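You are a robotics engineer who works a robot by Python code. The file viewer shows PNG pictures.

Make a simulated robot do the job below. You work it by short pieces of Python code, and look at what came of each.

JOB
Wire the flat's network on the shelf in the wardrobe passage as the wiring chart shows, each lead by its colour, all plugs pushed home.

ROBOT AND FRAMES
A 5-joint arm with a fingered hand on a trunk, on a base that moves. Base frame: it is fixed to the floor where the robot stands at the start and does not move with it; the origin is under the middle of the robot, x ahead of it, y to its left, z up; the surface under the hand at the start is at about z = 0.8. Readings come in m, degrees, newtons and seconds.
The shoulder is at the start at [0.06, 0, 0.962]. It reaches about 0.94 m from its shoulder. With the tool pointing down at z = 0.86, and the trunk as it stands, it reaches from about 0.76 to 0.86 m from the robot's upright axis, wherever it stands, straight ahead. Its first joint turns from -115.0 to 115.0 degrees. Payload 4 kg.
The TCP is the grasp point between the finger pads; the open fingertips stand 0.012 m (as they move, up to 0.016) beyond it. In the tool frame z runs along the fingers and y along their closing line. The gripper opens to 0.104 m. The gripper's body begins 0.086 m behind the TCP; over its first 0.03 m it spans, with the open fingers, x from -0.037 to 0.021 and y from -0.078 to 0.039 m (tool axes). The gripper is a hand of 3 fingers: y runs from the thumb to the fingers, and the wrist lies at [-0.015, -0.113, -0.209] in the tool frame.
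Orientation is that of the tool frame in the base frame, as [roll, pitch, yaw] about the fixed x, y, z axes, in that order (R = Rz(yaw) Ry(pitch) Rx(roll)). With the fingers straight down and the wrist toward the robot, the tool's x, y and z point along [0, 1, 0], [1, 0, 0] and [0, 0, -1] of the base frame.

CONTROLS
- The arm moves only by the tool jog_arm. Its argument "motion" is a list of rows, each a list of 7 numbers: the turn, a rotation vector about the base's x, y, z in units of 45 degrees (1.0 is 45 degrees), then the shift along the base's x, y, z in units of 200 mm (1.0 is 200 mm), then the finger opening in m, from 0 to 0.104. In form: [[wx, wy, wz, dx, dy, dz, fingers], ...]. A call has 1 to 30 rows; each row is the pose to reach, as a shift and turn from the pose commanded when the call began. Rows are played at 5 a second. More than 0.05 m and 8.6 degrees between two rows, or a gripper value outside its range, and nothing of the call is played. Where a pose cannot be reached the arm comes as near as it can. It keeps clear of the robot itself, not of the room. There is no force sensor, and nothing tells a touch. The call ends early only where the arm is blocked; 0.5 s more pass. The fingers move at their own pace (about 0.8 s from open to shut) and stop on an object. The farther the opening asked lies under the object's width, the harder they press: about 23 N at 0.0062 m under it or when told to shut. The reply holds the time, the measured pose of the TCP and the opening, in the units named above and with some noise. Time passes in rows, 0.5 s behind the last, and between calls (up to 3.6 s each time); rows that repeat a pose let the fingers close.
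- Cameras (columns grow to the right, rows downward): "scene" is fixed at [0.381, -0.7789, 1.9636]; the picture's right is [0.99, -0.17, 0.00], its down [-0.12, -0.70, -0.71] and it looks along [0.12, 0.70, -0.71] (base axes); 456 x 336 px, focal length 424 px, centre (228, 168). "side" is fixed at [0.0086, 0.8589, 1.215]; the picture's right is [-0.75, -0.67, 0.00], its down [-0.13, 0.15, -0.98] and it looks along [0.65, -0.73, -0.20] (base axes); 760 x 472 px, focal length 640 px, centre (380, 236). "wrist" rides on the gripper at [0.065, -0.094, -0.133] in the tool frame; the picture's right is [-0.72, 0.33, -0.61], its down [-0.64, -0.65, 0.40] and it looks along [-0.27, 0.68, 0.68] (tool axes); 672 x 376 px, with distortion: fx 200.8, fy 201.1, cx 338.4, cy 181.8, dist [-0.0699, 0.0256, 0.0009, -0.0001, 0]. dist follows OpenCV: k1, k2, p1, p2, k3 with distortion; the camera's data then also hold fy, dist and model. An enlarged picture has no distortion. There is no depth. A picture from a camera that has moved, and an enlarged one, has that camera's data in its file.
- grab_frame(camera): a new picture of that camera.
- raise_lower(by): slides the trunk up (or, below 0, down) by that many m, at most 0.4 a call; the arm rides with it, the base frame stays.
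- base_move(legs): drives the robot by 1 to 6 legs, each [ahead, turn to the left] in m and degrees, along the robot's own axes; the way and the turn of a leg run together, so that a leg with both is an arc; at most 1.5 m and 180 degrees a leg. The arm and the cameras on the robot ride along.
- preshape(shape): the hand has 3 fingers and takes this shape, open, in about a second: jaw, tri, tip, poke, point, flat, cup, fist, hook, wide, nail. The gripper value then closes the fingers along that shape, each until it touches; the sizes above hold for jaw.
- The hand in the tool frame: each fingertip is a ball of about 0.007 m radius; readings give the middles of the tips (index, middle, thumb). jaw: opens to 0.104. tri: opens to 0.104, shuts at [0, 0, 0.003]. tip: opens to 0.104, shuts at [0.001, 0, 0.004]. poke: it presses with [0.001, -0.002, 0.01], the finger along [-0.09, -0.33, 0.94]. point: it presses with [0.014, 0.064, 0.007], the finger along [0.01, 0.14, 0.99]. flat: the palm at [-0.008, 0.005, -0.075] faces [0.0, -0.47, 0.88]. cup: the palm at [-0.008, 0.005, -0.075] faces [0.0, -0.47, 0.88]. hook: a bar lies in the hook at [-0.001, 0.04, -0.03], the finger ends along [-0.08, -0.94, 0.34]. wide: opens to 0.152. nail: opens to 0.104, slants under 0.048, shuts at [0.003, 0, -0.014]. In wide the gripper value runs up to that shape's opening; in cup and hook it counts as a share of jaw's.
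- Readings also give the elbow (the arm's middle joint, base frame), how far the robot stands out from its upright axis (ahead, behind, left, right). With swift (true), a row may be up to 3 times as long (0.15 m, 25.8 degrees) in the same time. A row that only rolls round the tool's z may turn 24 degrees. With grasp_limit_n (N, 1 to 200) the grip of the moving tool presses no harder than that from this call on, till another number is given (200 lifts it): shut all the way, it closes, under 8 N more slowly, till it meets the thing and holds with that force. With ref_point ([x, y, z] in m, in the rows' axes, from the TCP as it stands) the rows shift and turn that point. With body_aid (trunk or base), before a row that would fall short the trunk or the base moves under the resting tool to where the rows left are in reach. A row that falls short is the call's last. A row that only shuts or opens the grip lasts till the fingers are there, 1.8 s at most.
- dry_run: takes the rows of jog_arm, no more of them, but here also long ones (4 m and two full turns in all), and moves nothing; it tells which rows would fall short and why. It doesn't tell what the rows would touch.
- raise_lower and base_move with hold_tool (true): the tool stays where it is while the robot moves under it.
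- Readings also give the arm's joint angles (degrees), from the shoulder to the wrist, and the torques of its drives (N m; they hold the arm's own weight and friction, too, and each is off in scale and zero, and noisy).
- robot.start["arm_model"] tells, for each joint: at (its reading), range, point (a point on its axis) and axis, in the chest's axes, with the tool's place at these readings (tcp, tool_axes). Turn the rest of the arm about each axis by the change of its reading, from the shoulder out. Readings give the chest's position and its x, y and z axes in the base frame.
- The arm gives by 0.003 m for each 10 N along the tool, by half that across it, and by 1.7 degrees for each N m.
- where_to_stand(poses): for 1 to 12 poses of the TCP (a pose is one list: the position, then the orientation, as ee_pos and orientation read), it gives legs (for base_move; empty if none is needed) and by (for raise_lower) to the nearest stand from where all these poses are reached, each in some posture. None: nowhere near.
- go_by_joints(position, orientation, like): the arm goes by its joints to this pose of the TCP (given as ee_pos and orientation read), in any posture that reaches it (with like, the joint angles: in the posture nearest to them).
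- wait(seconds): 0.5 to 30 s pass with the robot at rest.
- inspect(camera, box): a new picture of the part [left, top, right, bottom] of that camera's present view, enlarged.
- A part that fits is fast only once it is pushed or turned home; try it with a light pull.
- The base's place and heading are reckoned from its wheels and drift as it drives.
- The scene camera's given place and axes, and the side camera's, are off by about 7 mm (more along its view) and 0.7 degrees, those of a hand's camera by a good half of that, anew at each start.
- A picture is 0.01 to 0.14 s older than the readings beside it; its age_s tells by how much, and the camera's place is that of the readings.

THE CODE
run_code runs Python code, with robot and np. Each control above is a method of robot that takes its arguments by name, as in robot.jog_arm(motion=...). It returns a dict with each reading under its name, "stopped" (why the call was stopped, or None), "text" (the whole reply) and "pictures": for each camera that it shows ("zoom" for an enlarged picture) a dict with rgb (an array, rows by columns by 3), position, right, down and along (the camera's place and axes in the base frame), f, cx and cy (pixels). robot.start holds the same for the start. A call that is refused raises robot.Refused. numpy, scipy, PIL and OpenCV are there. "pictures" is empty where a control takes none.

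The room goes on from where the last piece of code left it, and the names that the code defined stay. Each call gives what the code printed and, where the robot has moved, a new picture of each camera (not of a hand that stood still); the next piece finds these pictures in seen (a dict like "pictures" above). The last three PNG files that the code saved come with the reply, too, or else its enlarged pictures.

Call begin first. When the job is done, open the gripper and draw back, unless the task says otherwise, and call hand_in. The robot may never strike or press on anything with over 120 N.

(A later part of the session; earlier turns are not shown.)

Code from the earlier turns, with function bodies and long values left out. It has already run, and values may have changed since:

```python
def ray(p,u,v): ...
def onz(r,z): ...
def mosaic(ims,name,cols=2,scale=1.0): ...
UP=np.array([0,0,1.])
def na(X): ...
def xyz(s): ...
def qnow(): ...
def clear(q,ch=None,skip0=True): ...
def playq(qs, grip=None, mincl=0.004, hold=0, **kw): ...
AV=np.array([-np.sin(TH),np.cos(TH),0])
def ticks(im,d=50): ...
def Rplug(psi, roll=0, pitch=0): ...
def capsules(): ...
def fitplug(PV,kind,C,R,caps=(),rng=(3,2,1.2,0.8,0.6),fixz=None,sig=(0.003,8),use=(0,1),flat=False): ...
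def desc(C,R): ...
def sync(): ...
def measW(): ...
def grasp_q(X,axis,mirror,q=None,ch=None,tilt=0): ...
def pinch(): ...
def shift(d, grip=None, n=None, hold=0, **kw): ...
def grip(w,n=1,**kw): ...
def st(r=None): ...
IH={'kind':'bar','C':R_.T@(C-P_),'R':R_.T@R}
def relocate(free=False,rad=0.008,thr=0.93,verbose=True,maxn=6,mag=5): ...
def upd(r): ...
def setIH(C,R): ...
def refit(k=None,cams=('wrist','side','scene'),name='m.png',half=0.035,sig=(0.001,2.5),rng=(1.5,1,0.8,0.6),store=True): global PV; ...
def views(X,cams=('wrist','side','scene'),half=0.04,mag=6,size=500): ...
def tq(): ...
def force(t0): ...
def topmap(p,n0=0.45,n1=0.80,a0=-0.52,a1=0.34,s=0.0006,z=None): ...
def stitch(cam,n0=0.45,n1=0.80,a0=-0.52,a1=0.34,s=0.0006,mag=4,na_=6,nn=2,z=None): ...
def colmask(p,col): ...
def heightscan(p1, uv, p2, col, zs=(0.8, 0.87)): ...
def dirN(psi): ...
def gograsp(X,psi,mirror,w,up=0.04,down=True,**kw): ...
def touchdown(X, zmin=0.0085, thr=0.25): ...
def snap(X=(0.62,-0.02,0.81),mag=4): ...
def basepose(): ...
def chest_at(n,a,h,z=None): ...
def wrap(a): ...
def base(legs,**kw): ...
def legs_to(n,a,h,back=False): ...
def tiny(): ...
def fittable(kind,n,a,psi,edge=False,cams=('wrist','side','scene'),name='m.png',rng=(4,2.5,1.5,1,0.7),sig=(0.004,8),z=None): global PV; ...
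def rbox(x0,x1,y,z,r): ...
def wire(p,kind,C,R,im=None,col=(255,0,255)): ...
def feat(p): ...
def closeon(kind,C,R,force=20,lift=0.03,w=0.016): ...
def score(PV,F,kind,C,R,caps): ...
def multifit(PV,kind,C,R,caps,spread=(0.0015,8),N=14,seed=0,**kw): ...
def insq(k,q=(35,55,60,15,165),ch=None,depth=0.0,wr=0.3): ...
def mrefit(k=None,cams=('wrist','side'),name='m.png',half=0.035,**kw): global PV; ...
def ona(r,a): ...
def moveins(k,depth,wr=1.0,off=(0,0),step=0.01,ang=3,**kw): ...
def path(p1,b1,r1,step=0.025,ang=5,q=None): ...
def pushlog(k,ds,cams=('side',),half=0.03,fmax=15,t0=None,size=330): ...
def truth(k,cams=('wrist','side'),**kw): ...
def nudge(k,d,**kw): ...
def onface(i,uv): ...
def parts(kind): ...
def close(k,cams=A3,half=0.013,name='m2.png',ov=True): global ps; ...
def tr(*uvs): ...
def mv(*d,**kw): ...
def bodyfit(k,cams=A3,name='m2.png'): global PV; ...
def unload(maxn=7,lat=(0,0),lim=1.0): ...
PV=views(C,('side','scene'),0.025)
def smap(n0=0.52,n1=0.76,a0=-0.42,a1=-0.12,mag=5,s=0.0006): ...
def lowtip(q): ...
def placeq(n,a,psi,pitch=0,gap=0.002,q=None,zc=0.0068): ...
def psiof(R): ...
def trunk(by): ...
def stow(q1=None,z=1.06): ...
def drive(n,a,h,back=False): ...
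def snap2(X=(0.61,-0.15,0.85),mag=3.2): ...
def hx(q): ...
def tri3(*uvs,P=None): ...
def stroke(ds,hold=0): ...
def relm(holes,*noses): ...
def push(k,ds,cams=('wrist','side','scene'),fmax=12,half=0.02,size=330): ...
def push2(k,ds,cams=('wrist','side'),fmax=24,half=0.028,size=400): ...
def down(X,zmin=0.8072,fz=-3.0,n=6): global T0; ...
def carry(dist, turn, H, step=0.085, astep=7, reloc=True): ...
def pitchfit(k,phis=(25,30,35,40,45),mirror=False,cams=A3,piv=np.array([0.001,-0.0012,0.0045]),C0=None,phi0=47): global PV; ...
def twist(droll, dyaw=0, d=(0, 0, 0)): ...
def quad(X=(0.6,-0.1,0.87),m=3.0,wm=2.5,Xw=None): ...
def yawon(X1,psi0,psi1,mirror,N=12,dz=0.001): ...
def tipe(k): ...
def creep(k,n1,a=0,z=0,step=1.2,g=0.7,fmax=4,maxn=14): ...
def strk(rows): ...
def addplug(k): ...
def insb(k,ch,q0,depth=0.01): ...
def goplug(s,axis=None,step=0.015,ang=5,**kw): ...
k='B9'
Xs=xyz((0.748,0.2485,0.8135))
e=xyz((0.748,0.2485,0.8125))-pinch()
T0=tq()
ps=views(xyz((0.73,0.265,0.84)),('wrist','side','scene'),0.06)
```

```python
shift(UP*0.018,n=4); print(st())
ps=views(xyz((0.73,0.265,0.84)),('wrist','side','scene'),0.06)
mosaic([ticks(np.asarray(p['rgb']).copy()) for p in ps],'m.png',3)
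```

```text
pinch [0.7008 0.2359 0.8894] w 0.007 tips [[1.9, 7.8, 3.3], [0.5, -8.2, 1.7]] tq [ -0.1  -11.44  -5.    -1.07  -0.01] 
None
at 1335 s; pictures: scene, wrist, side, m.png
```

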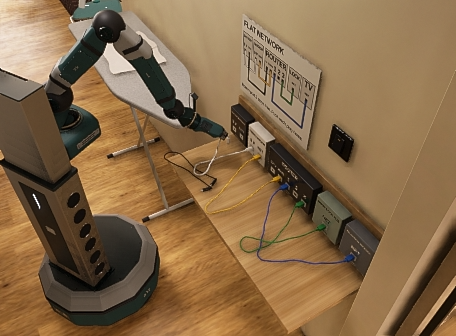

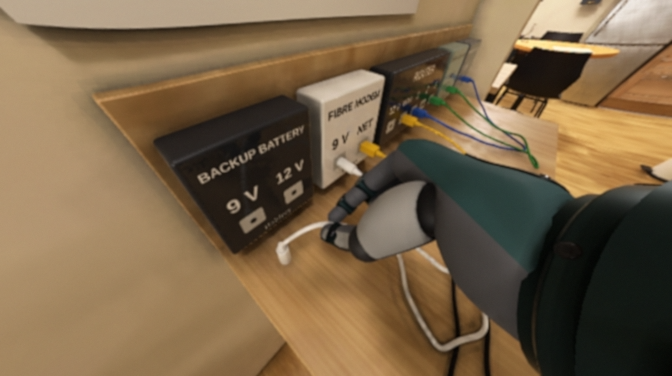

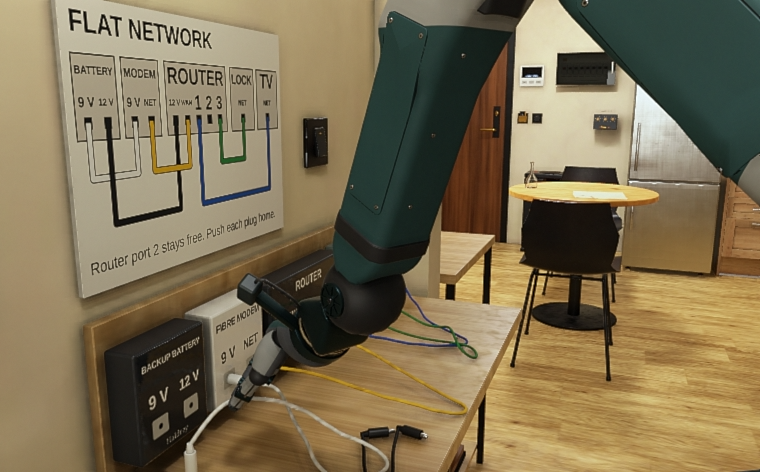

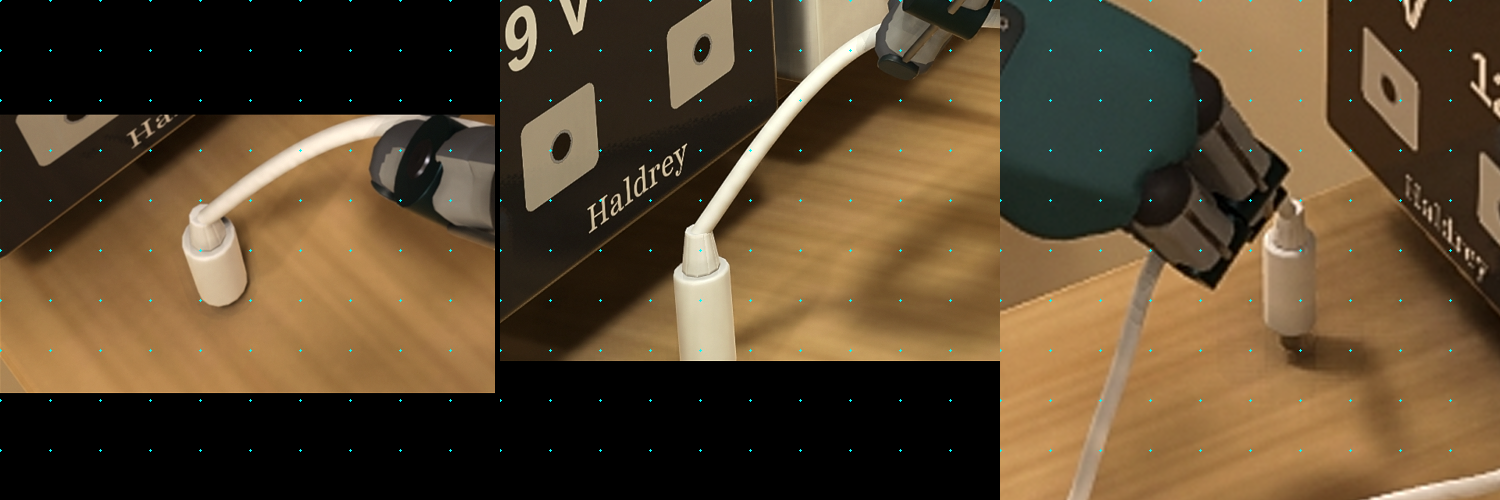

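```python
print(tri3((200,212),(200,232),(293,205)), na(onz(ray(ps[2],292,345),0.802)))
```

```text
(array([0.7433, 0.2682, 0.8449]), array([0.7, 1.7, 1.1])) [0.7431 0.2674 0.802 ]
at 1335 s; pictures: none, as the robot has not moved
```

```python
def pinchpath(pts,psi,mirror,**kw):
    sync(); q=qnow(); qs=[q]
    for s in pts:
        q,phi,e=grasp_q(xyz(s),dirN(psi),mirror,q); qs.append(q)
        if e>0.5: raise Exception('no ik')
    playq(qs,mincl=-0.006,**kw); sync(); st()
pinchpath([(0.698,0.235,0.884),(0.692,0.233,0.879),(0.684,0.230,0.874),(0.676,0.227,0.868),(0.668,0.224,0.860)],22,False)
ps=views(xyz((0.71,0.255,0.825)),('wrist','side','scene'),0.06)
mosaic([ticks(np.asarray(p['rgb']).copy()) for p in ps],'m.png',3)
```

```text
pinch [0.6675 0.2235 0.8607] w 0.007 tips [[1.9, 7.8, 3.3], [0.5, -8.2, 1.7]] tq [  0.46 -11.49  -4.53  -0.95   0.  ]
at 1338 s; pictures: scene, wrist, side, m.png
```

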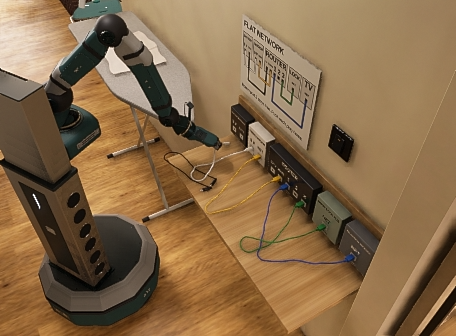

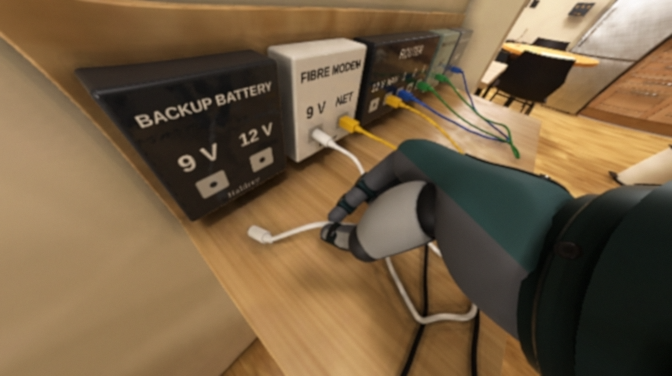

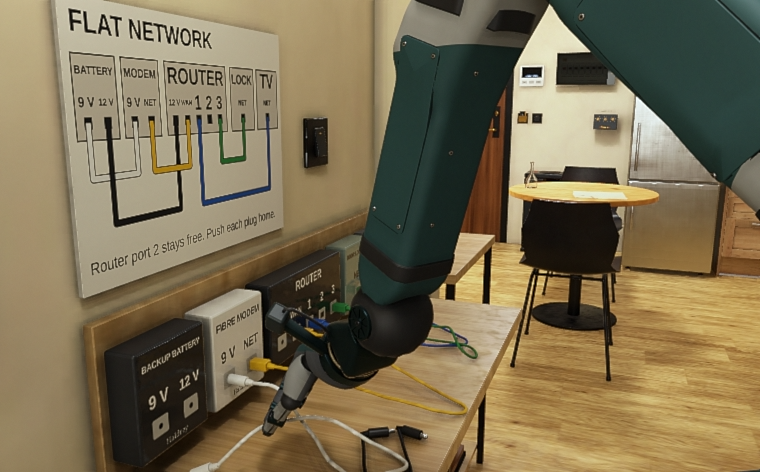

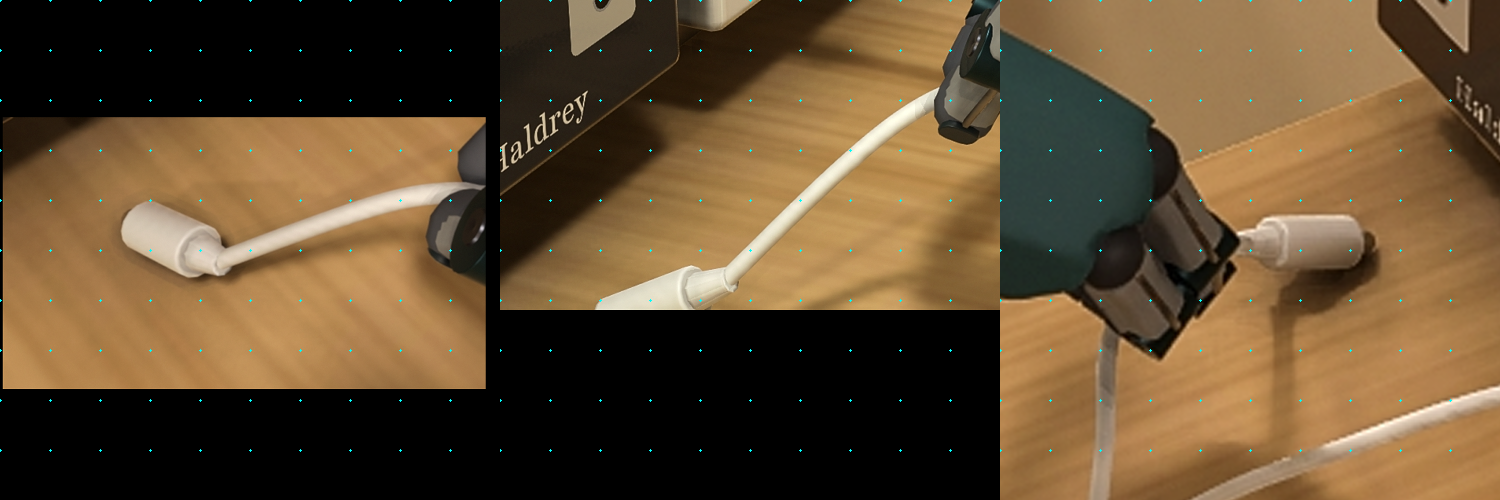

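```python
print(tri3((222,267),(230,280),(238,243)))
pinchpath([(0.662,0.219,0.852),(0.656,0.214,0.843),(0.651,0.209,0.833),(0.647,0.205,0.824)],22,False)
ps=views(xyz((0.71,0.255,0.815)),('wrist','side','scene'),0.06)
mosaic([ticks(np.asarray(p['rgb']).copy()) for p in ps],'m.png',3)
```

```text
(array([0.7114, 0.262 , 0.8214]), array([1.3, 0.7, 0.7]))
pinch [0.6472 0.2037 0.8241] w 0.007 tips [[1.9, 7.8, 3.3], [0.5, -8.2, 1.7]] tq [  0.23 -11.45  -3.93  -0.84  -0.04]
at 1339 s; pictures: scene, wrist, side, m.png
```

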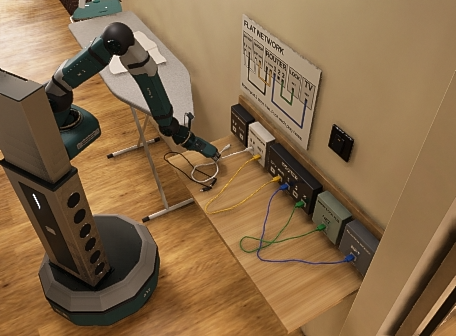

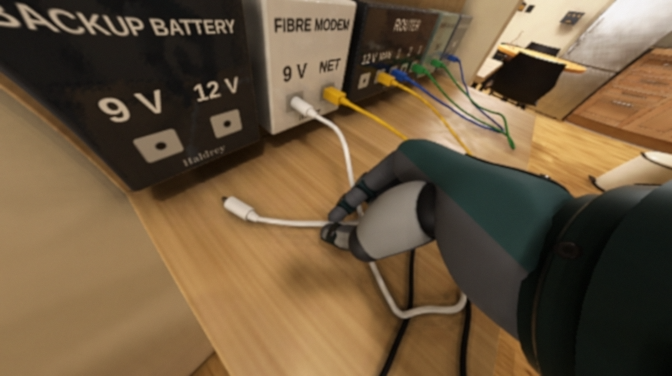

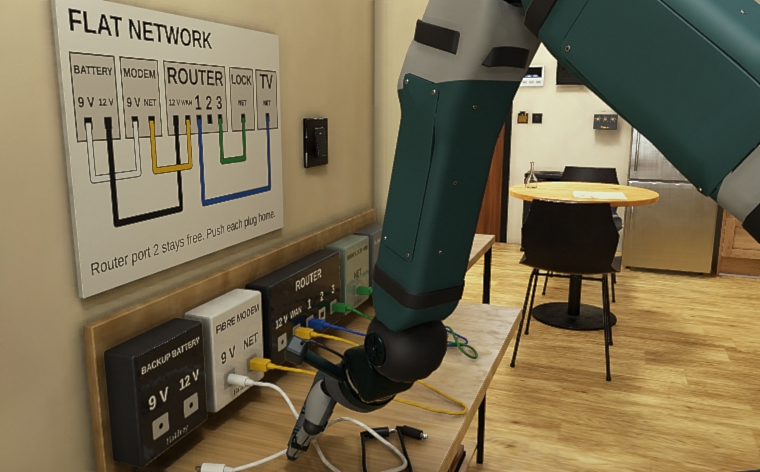

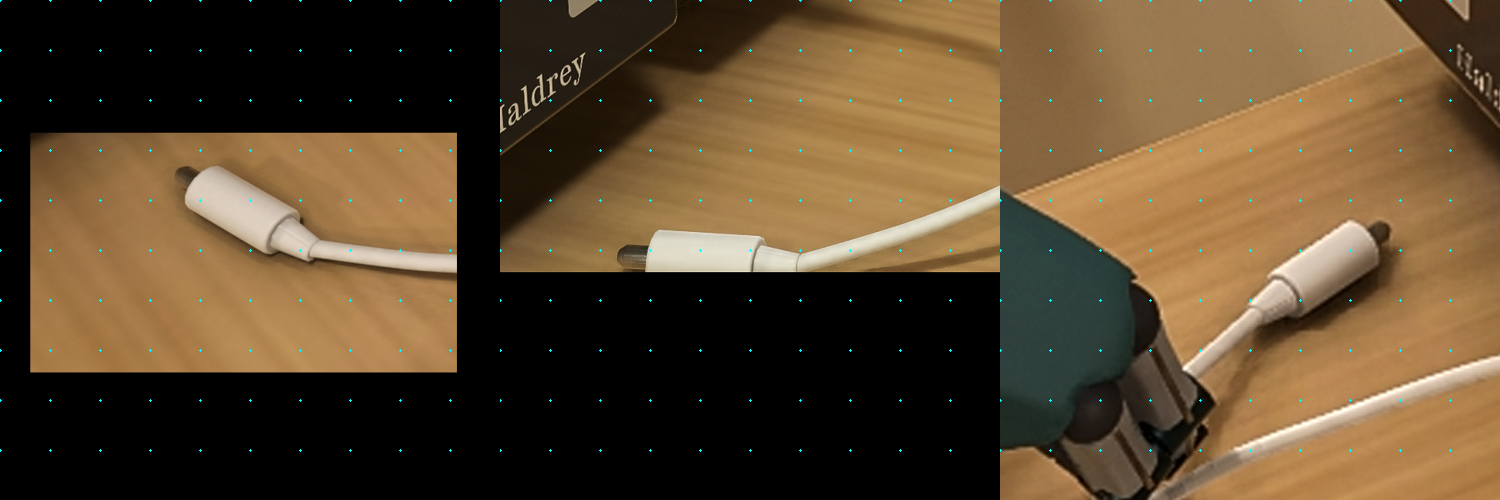

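```python
pinchpath([(0.644,0.201,0.821),(0.641,0.197,0.818)],22,False)
grip(0.012,3); grip(0.022,2)
Rz=measW()[1][:,2]; shift(-Rz*0.03,n=4); shift(UP*0.03,n=3)
ps=views(xyz((0.71,0.255,0.815)),('wrist','side','scene'),0.06)
mosaic([ticks(np.asarray(p['rgb']).copy()) for p in ps],'m.png',3)
```

```text
pinch [0.641  0.1988 0.8175] w 0.007 tips [[1.9, 7.8, 3.3], [0.5, -8.2, 1.7]] tq [  0.01 -11.32  -4.29  -0.73  -0.05]
at 1345 s; pictures: scene, wrist, side, m.png
```

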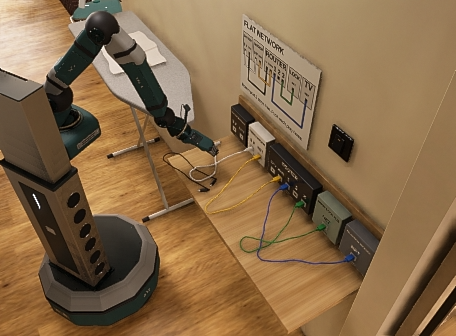

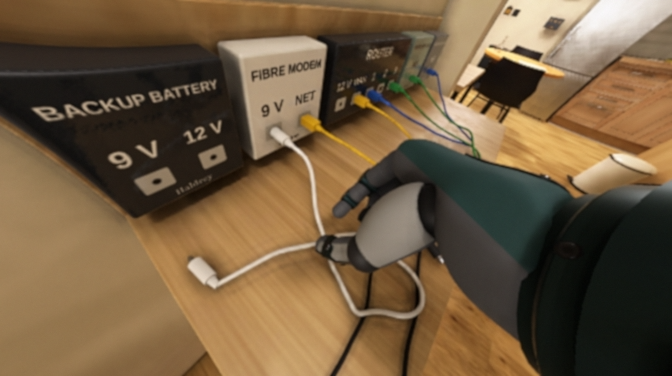

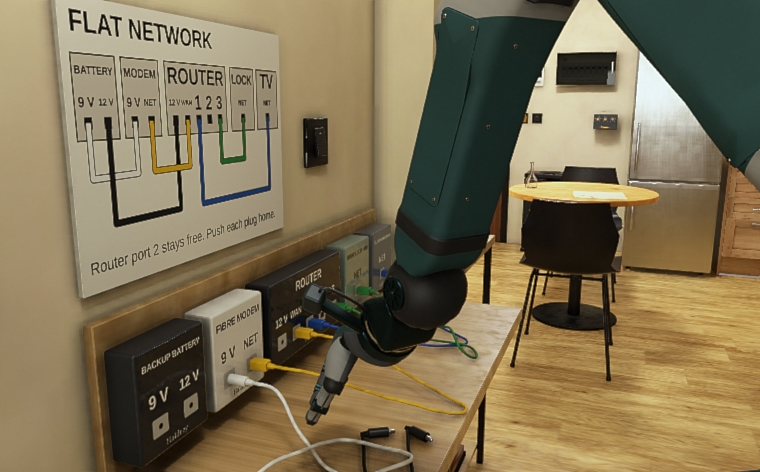

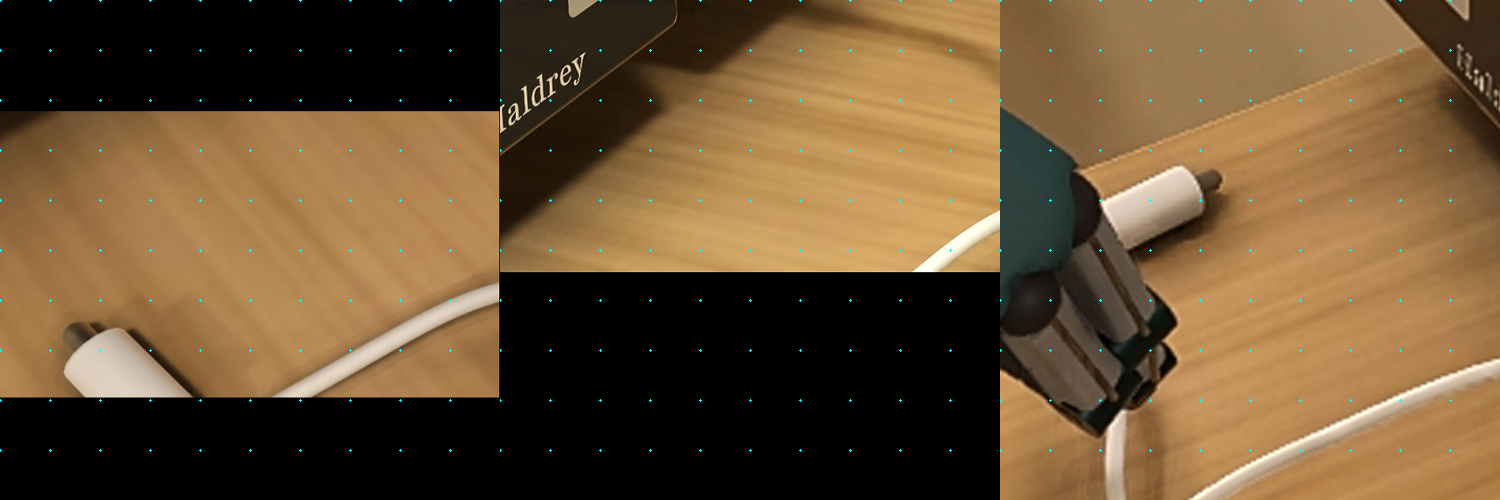

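```python
pinchpath([(0.615,0.22,0.87),(0.62,0.24,0.87),(0.63,0.26,0.87)],22,False)
ps=views(xyz((0.70,0.295,0.806)),('wrist','scene'),0.04)
mosaic([ticks(np.asarray(p['rgb']).copy()) for p in ps],'m.png',2)
```

```text
pinch [0.6284 0.262  0.8723] w 0.0212 tips [[-0.1, 17.5, 4.0], [0.0, -19.0, 2.8]] tq [-0.83 -9.53 -4.05 -0.95 -0.04] 
at 1346 s; pictures: scene, wrist, side, m.png
```

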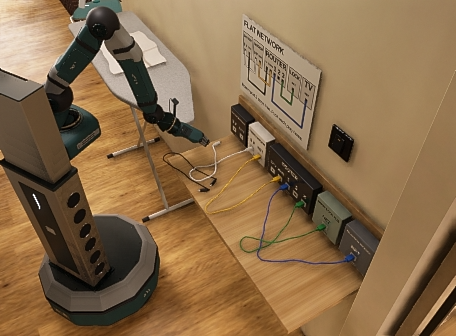

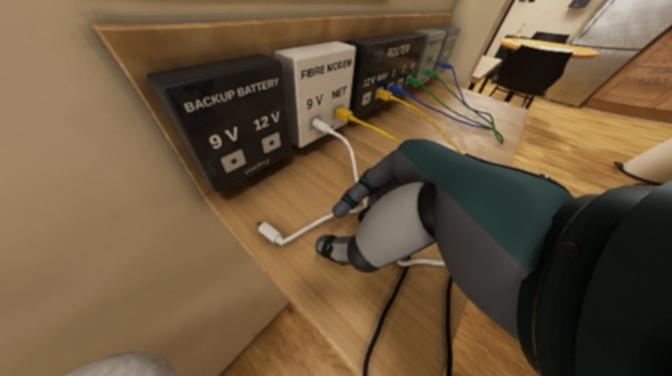

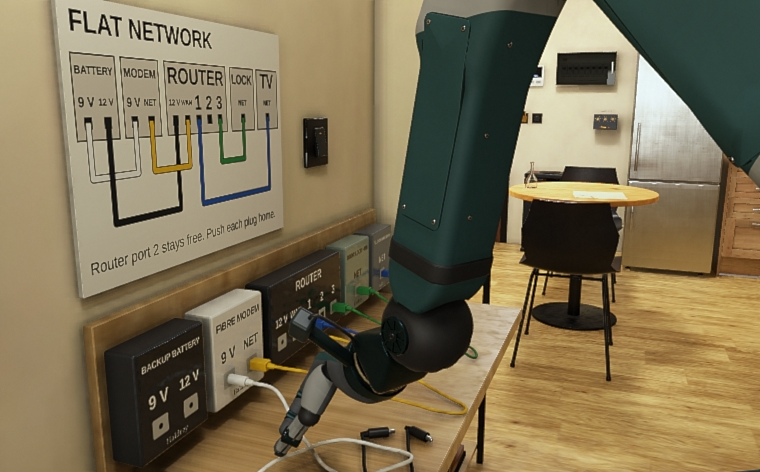

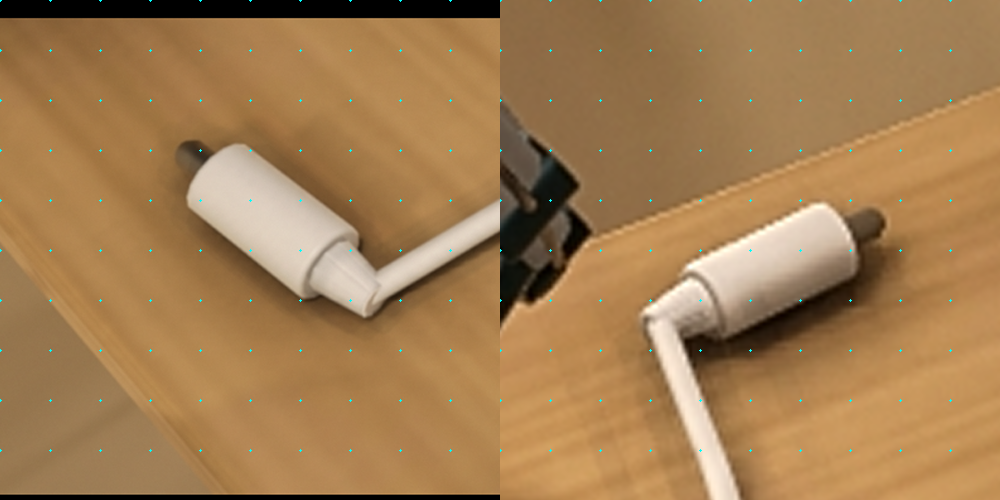

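```python
a_=tri3((185,150),(380,220)); b_=tri3((375,300),(150,320)); print(a_,b_)
c0=(a_[0]*25+b_[0]*23)/48; ps0=np.degrees(np.arctan2(*(a_[0]-b_[0])[[1,0]])); print(c0,ps0)
C,R=fittable('bar',c0[0],c0[1],ps0,cams=('wrist','scene'))
for psi in (0,5,10,15,20,25):
    q,phi,e=grasp_q(C-R[:,0]*0.003+UP*0.001,dirN(psi),False); print(psi,q.round(1),round(phi,1),round(e,2),clear(q))
```

```text
(array([0.7225, 0.2915, 0.8058]), array([0.7, 0.7])) (array([0.6779, 0.2872, 0.8072]), array([0.4, 0.4]))
[0.7011 0.2894 0.8065] 5.507011388825132
n,a,z [0.7006 0.2892 0.8062] psi 6.1 pitch 0.2 roll -1.4
0 [ 54.4  76.2 113.4 -98.   88.9] 88.1 12.88 (np.float64(-0.0416), 'h6', 'shelf')
5 [ 54.3  76.2 113.3 -98.   88.9] 88.1 7.95 (np.float64(-0.0417), 'h6', 'shelf')
10 [ 54.3  76.2 113.3 -98.   88.9] 88.1 3.01 (np.float64(-0.0417), 'h6', 'shelf')
15 [ 54.5  62.9 121.9 -77.   76. ] 67.4 0.0 (np.float64(-0.0057), 'fore', 'iron')
20 [ 54.5  53.3 123.5 -56.5  63.8] 50.7 0.0 (np.float64(0.0055), 'fore', 'iron')
25 [ 54.4  49.1 122.2 -44.   55. ] 40.7 0.0 (np.float64(0.0194), 'h3', 'shelf')
at 1346 s; pictures: m.png
```

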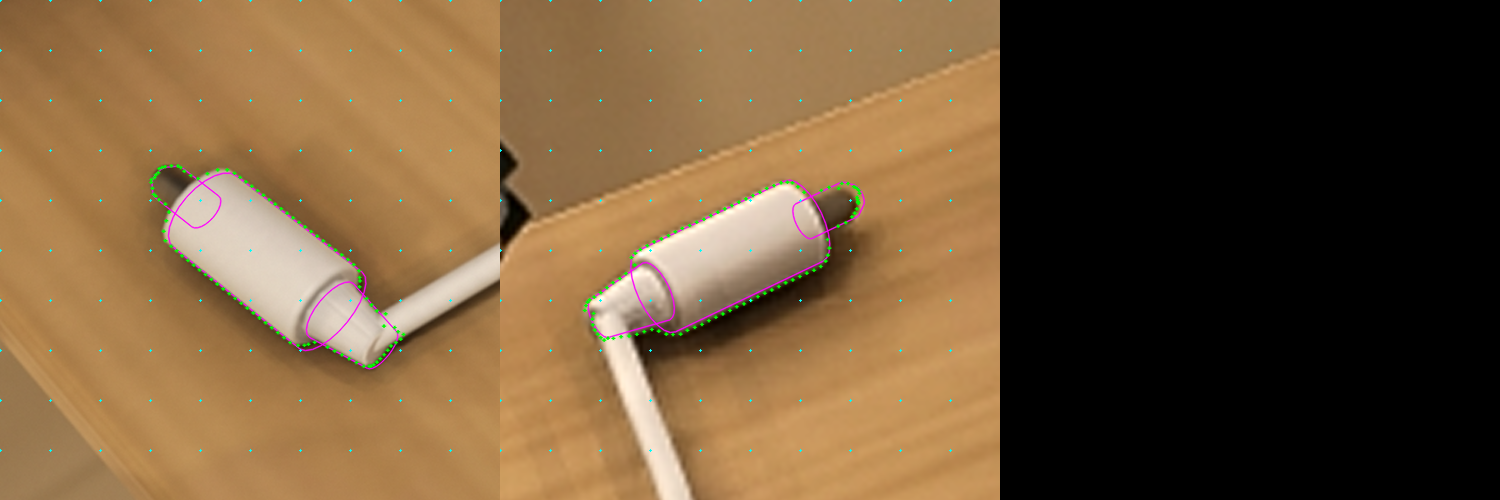

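```python
X=C-R[:,0]*0.002; X[2]=0.807
gograsp(X,23,False,0.024)
down(X,zmin=0.8065,fz=-3,n=7)
IH['kind']='bar'; setIH(C,R)
grip(0.018,2); grip(0,grasp_limit_n=4); st()
refit(cams=('wrist','scene'),sig=(0.003,12),rng=(4,3,2,1.2,0.8,0.6))
```

```text
q [ 54.4  50.5 122.7 -48.4  58.4] phi 44.4 err 0.00 (np.float64(0.0155), 'fore', 'iron')
[0.699  0.2889 0.8116] [ 0.8 -0.2 -0.4]
[0.7006 0.2879 0.811 ] [ 0.1 -0.   0.1]
[0.6971 0.2883 0.8098] [-1.9  1.1  1.2]
[0.6992 0.289  0.8085] [-2.3  2.   1.2]
[0.699  0.2892 0.808 ] [-0.3  1.2 -1.3]
[0.6996 0.2892 0.8072] [-1.  -0.1 -3.8]
n,a,z [0.7006 0.2892 0.8062] psi 6.1 pitch 0.2 roll -1.4 | in hand: C [-0.1  0.5  5.9] phi 44.8 skew 16.7
pinch [0.6975 0.2889 0.8061] w 0.016 tips [[1.1, 12.4, 2.9], [0.7, -12.4, 2.0]] tq [ -0.38 -10.73  -1.98  -0.5   -0.09] 
n,a,z [0.6991 0.2923 0.8096] psi 1.7 pitch 18.9 roll 6.5 | in hand: C [ 4.5 -2.5  4. ] phi 64.7 skew 20.1
at 1355 s; pictures: scene, wrist, side, m.png
```

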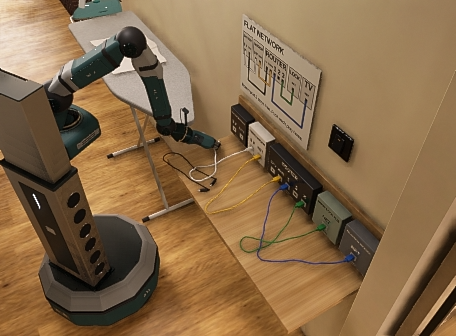

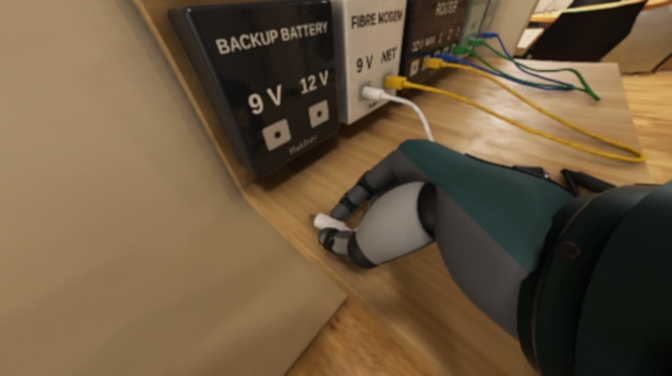

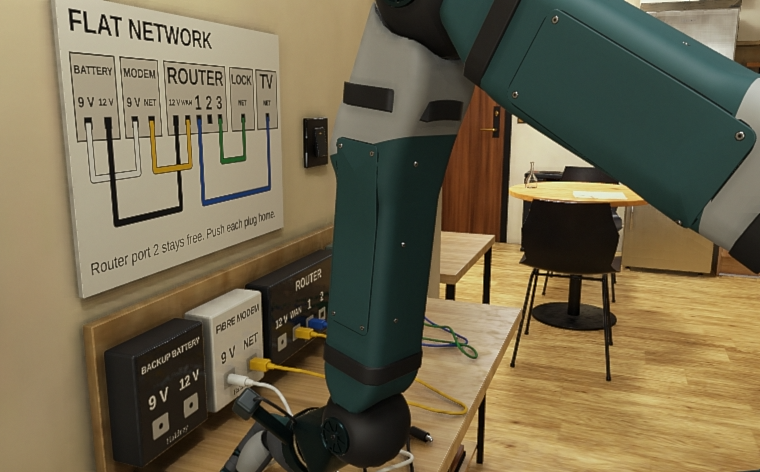

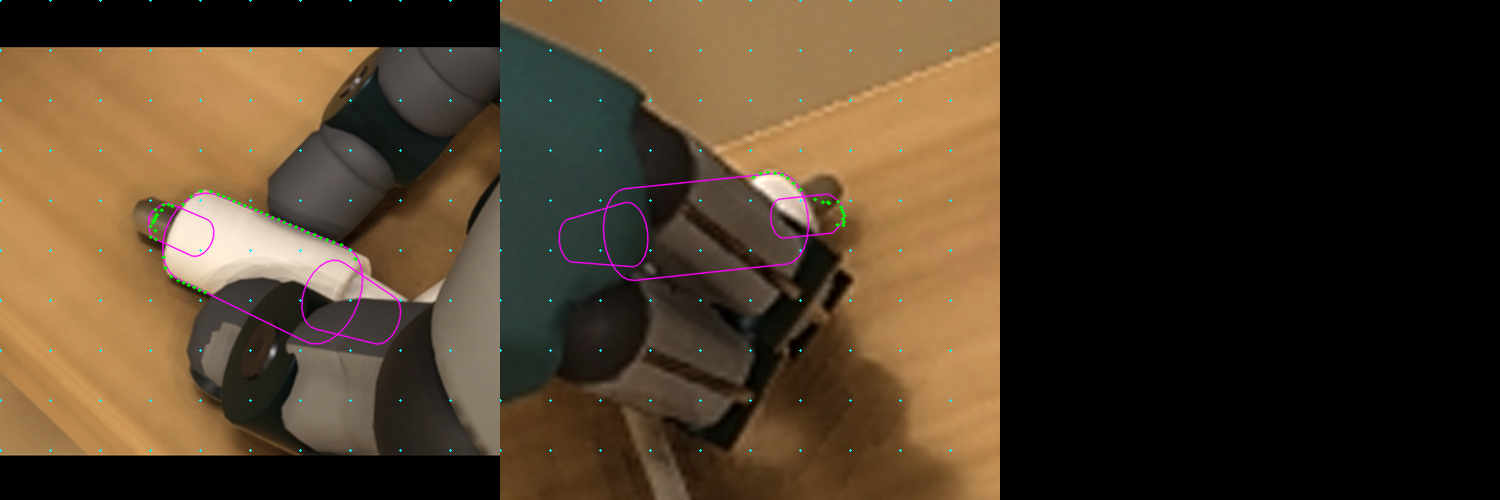

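```python
C,R=fittable('bar',0.700,0.2895,18,cams=('wrist','scene'),sig=(0.002,4),rng=(3,2,1.2,0.8,0.6)); setIH(C,R)
```

```text
n,a,z [0.6992 0.2907 0.807 ] psi 11.1 pitch 4.3 roll -0.0
n,a,z [0.6992 0.2907 0.807 ] psi 11.1 pitch 4.3 roll -0.0 | in hand: C [ 2.3 -1.   5.5] phi 48.9 skew 11.8
at 1355 s; pictures: m.png
```

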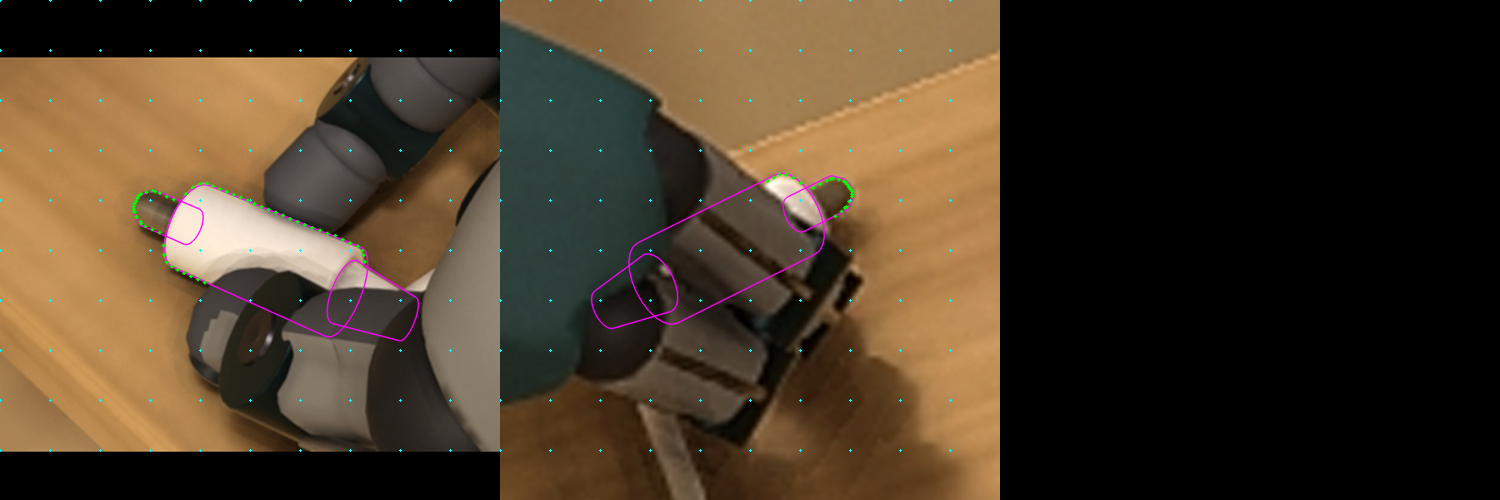

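```python
Xp=pinch().copy()
yawon(Xp+AV*0.001,23,37,False,N=8,dz=0.0015)
grip(0.019,2); st()
yawon(Xp+AV*0.001,37,23,False,N=8,dz=0.001)
C,R=fittable('bar',0.699,0.2915,22,cams=('wrist','scene'),sig=(0.002,6),rng=(3,2,1.2,0.8,0.6)); setIH(C,R)
```

```text
end q [ 53.8  44.9 118.  -26.5  38. ] phi 25.1 (np.float64(0.0241), 'h8', 'iron')
pinch [0.6969 0.2905 0.808 ] w 0.0149 tips [[0.8, 13.5, 3.8], [0.7, -12.4, 2.0]] tq [ -0.29 -11.75  -3.51  -0.8   -0.05] 
pinch [0.6969 0.2905 0.8081] w 0.0186 tips [[0.6, 15.4, 3.2], [1.0, -13.9, 2.2]] tq [ -0.25 -11.91  -4.33  -0.73  -0.08] 
end q [ 54.2  50.3 123.1 -48.8  58.6] phi 44.6 (np.float64(0.0144), 'fore', 'iron')
pinch [0.699  0.2903 0.8077] w 0.0193 tips [[-0.3, 16.6, 4.1], [-0.6, -18.1, 2.3]] tq [ -0.15 -11.54  -3.38  -1.01  -0.08] 
n,a,z [0.7009 0.2927 0.8054] psi 24.6 pitch 7.9 roll 3.1
n,a,z [0.7009 0.2927 0.8054] psi 24.6 pitch 7.9 roll 3.1 | in hand: C [ 0.4 -1.5  8. ] phi 52.3 skew -1.4
at 1360 s; pictures: scene, wrist, side, m.png
```

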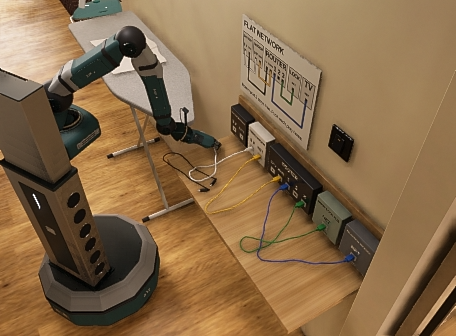

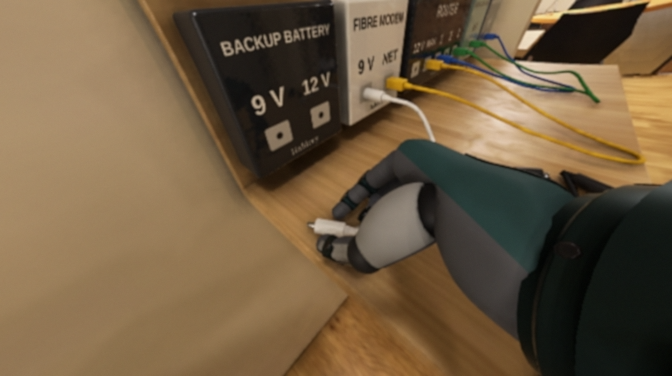

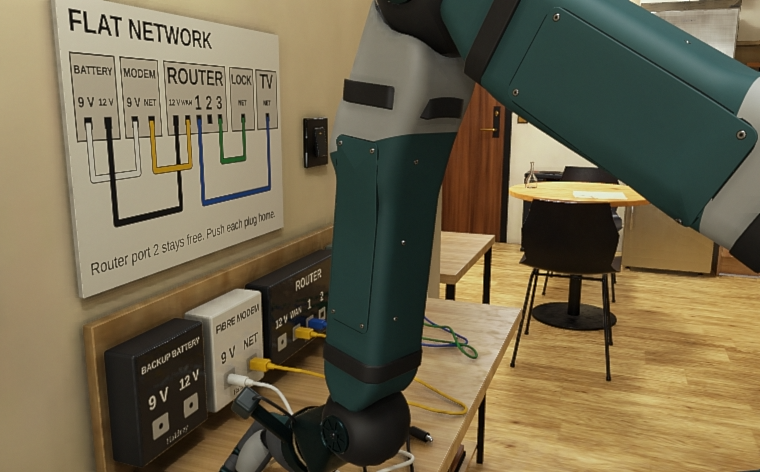

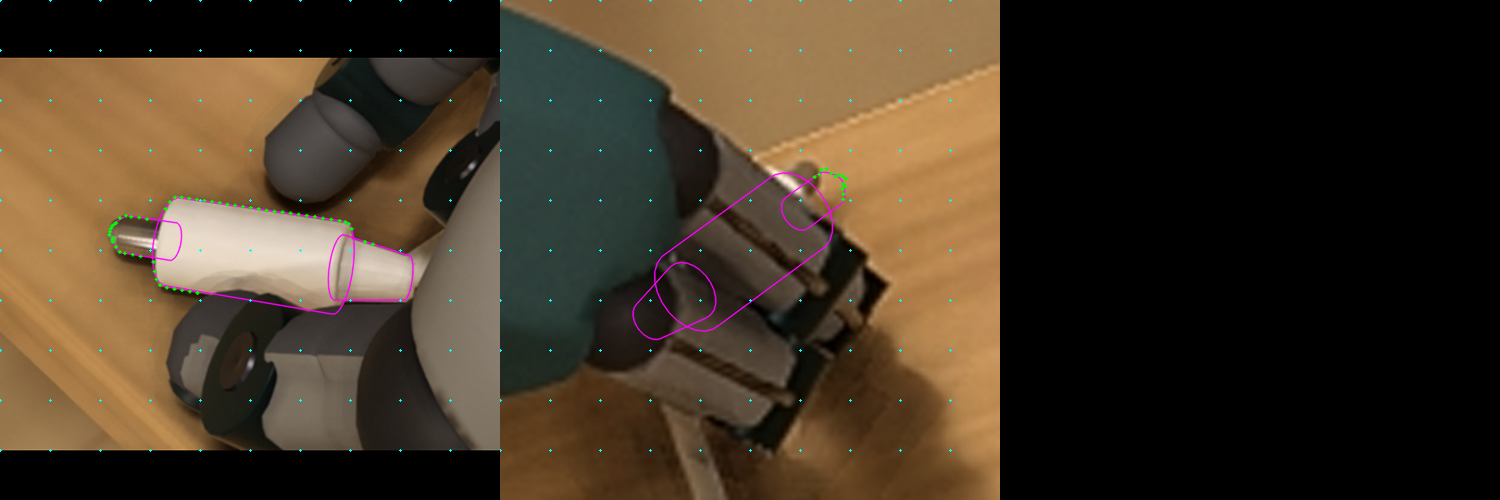

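```python
a_=na(onz(ray(PV[0],115,236),0.8060)); b_=na(onz(ray(PV[0],405,278),0.8060)); print(a_,b_,np.linalg.norm(a_-b_),np.degrees(np.arctan2(*(a_-b_)[[1,0]])))
print(na(onz(ray(PV[1],308,170),0.8060)))
```

```text
[0.7184 0.3039 0.806 ] [0.6816 0.2822 0.806 ] 0.042693597650652955 30.48653704698544
[0.7173 0.3031 0.806 ]
at 1360 s; pictures: none, as the robot has not moved
```

```python
def fitflat(n,a,psi,cams=('wrist','side','scene'),name='m.png',rng=(3,2,1.2,0.8,0.6),sig=(0.003,8),z=0.8058):
    global PV
    C=xyz((n,a,z)); R=Rplug(psi,0); PV=views(C+R[:,0]*0.003,cams,0.036)
    C,R,ims=fitplug(PV,'bar',C,R,capsules(),rng=rng,sig=sig,use=(0,1,2),flat=True); print(desc(C,R)); mosaic(ims,name,3); return C,R
X=xyz((0.6980,0.2920,0.807))
yawon(X,23,25,False,N=3,dz=0.0005)
T0=np.mean([tq(),(upd(robot.wait(seconds=0.5)),tq())[1]],0); sync()
for i in range(4):
    e=X-pinch(); e[2]=0; shift(-UP*0.0011+0.5*e); F=force(T0); print(np.round(na(pinch()),4),np.round(F,1))
    if F[2]<-4 or pinch()[2]<0.806: break
grip(0.016,2); grip(0,grasp_limit_n=4); st(); print(force(T0))
C,R=fitflat(0.700,0.293,28,cams=('wrist','scene')); setIH(C,R)
```

```text
end q [ 54.   48.7 122.8 -44.5  55.5] phi 41.1 (np.float64(0.02), 'fore', 'iron')
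pinch [0.6989 0.2914 0.8089] w 0.0162 tips [[-0.3, 16.6, 4.1], [0.5, -18.3, 2.3]] tq [ -0.04 -11.78  -2.73  -0.82   0.01] 
[0.6957 0.2919 0.8089] [-1.1  1.3 -0.9]
[0.6984 0.2922 0.8081] [ 1.7  1.7 -4. ]
[0.6987 0.2924 0.8079] [ 1.2  0.5 -3.8]
[0.6987 0.2929 0.8081] [-0.6  1.2 -5.2]
pinch [0.6994 0.2908 0.8071] w 0.0186 tips [[0.7, 10.7, 3.5], [1.8, -12.7, 1.4]] tq [ -0.53 -10.13  -1.49  -0.15  -0.19] 
[-1.4735  1.1602 -2.7916]
n,a,z [0.7019 0.2913 0.8035] psi 29.1 pitch 0.0 roll -0.0
n,a,z [0.7019 0.2913 0.8035] psi 29.1 pitch 0.0 roll -0.0 | in hand: C [-0.6  0.6  8.8] phi 41.6 skew -4.1
at 1365 s; pictures: scene, wrist, side, m.png
```

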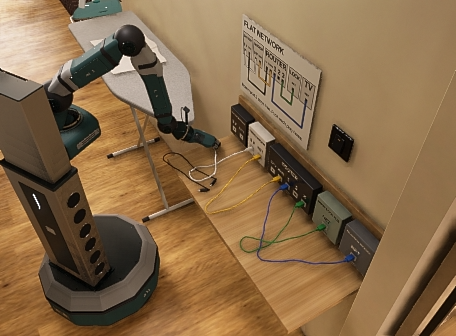

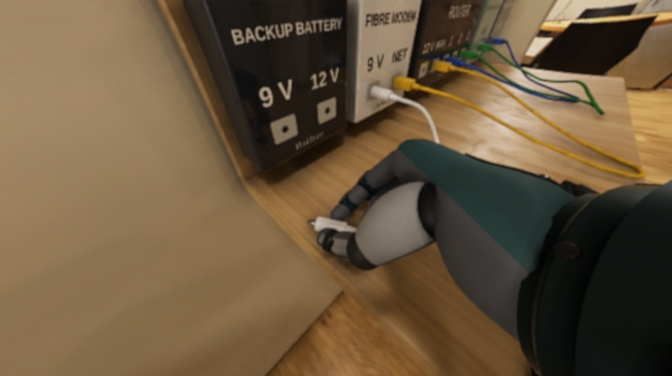

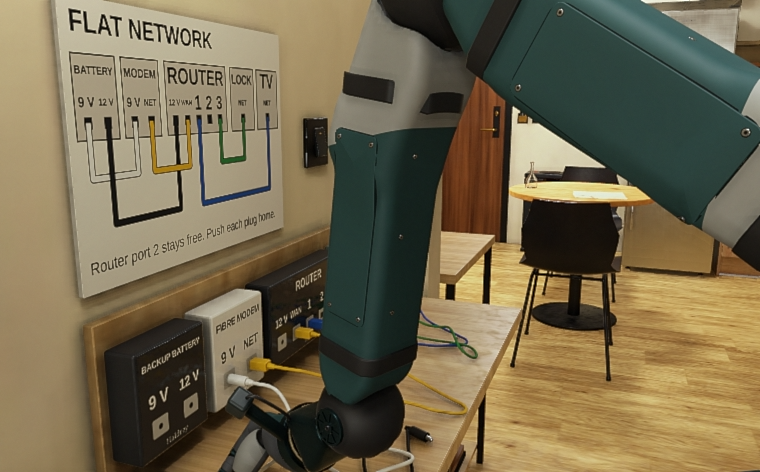

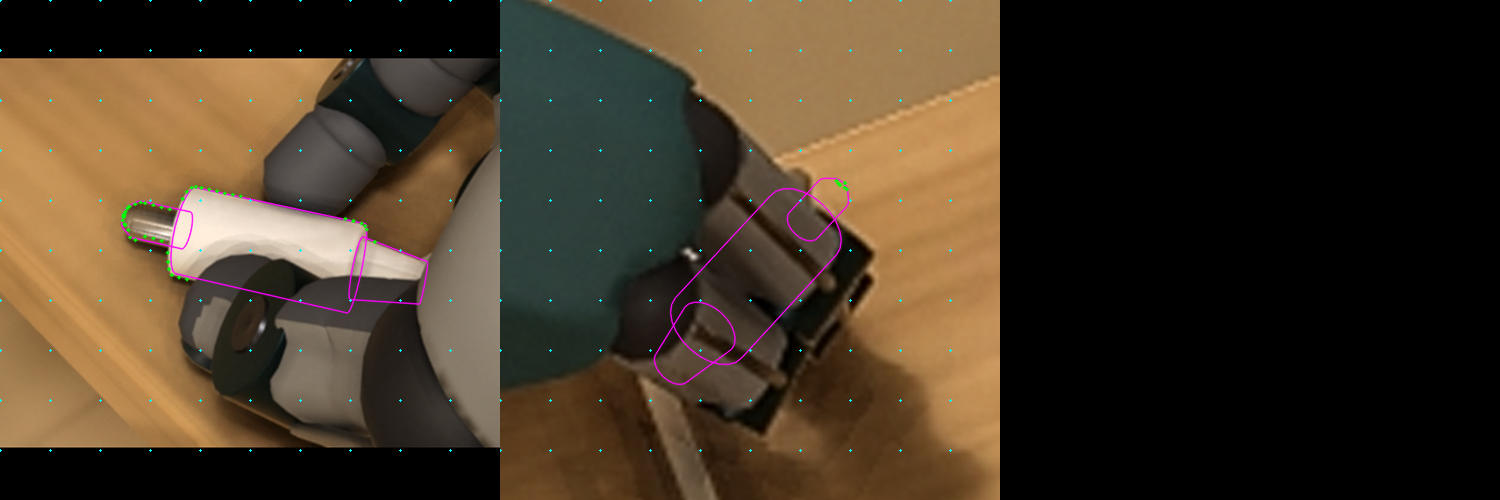

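```python
grip(0,grasp_limit_n=8); st(); grip(0,grasp_limit_n=13); st()
C=xyz((0.7,0.2922,0.8056)); setIH(C,Rplug(29,0))
shift(UP*0.012,n=4); st(); shift(UP*0.04-AV*0.01,n=6); st()
refit(sig=(0.002,6),rng=(3,2,1.2,0.8,0.6))
```

```text
pinch [0.6992 0.2912 0.807 ] w 0.0152 tips [[0.7, 10.7, 3.5], [1.3, -12.5, 2.3]] tq [-0.03 -9.91 -2.62 -0.29 -0.19] 
pinch [0.6994 0.2912 0.8072] w 0.0139 tips [[1.5, 10.8, 2.8], [1.5, -10.9, 1.4]] tq [-0.13 -9.78 -2.13 -0.26 -0.22] 
n,a,z [0.7    0.2922 0.8056] psi 29.0 pitch 0.0 roll 0.0 | in hand: C [-0.3 -0.7  6.3] phi 41.6 skew -4.0
pinch [0.6985 0.2915 0.8161] w 0.0129 tips [[1.3, 10.7, 3.0], [2.0, -11.7, 1.8]] tq [ -0.39 -11.77  -3.65  -0.99  -0.05] 
pinch [0.6987 0.281  0.8577] w 0.0124 tips [[1.3, 10.7, 3.0], [1.7, -12.0, 2.5]] tq [ -0.3  -10.88  -4.13  -1.12  -0.06] 
n,a,z [0.6993 0.2809 0.8545] psi 23.7 pitch 5.7 roll -0.0 | in hand: C [-1.7  0.3  7.3] phi 46.9 skew 0.4
at 1370 s; pictures: scene, wrist, side, m.png
```

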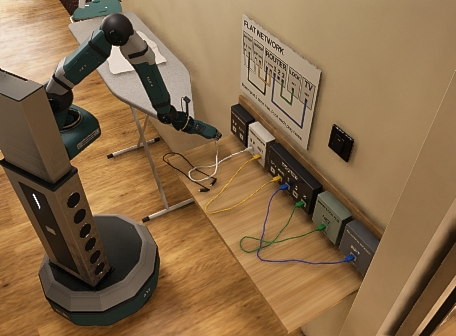

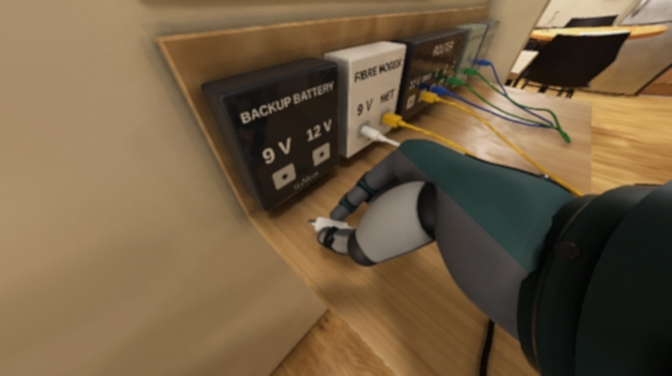

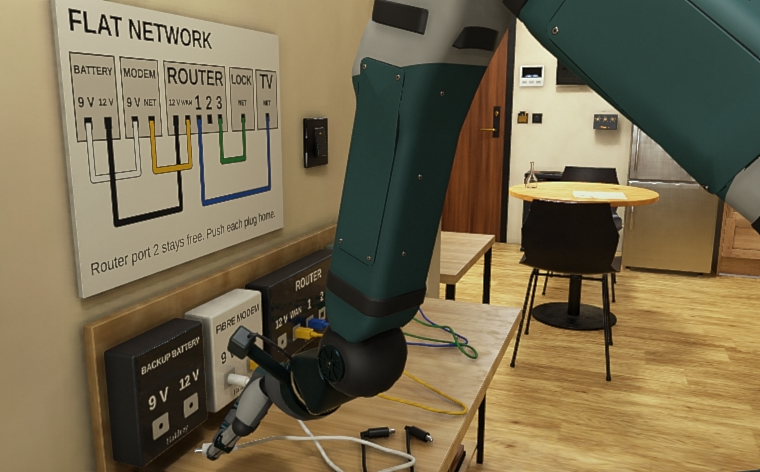

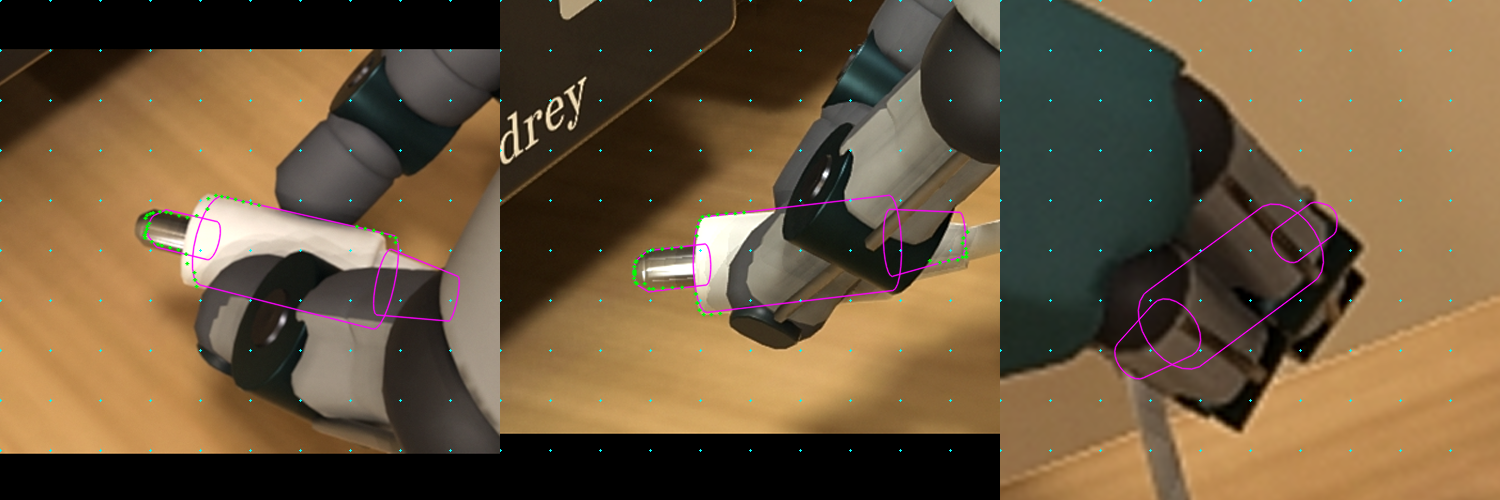

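```python
goplug((0.748,0.2755,0.866))
relocate(thr=0.86)
refit(k,sig=(0.002,6),rng=(4,3,2,1.2,0.8,0.6)); st()
```

```text
tip [0.7465 0.2751 0.8646] q [ 54.3  38.8 117.5 -16.   92.3] (np.float64(0.0652), 'h1', 'shelf') w 0.0124
reloc ['B9', 'B12', 'R12'] d(n,a,z) mm [-1.   1.4  0.4] rot [ 0.   -0.    0.07] res mm 0.07
n,a,z [0.7232 0.2772 0.866 ] psi 0.0 pitch -5.0 roll 36.3 | in hand: C [-0.8 -0.7  7.5] phi 42.4 skew -2.3
tip-socket mm [-28.6   1.6   4.2] psi 0.0 pitch -5.0 roll 36.3 w 0.0124 tq [  0.06 -12.04  -5.41  -0.74  -0.15] tips [[1.3, 10.7, 3.0], [1.7, -12.0, 2.5]]
pinch [0.7216 0.2753 0.8679] w 0.0124 tips [[1.3, 10.7, 3.0], [1.7, -12.0, 2.5]] tq [  0.06 -12.04  -5.41  -0.74  -0.15]
at 1372 s; pictures: scene, wrist, side, m.png
```

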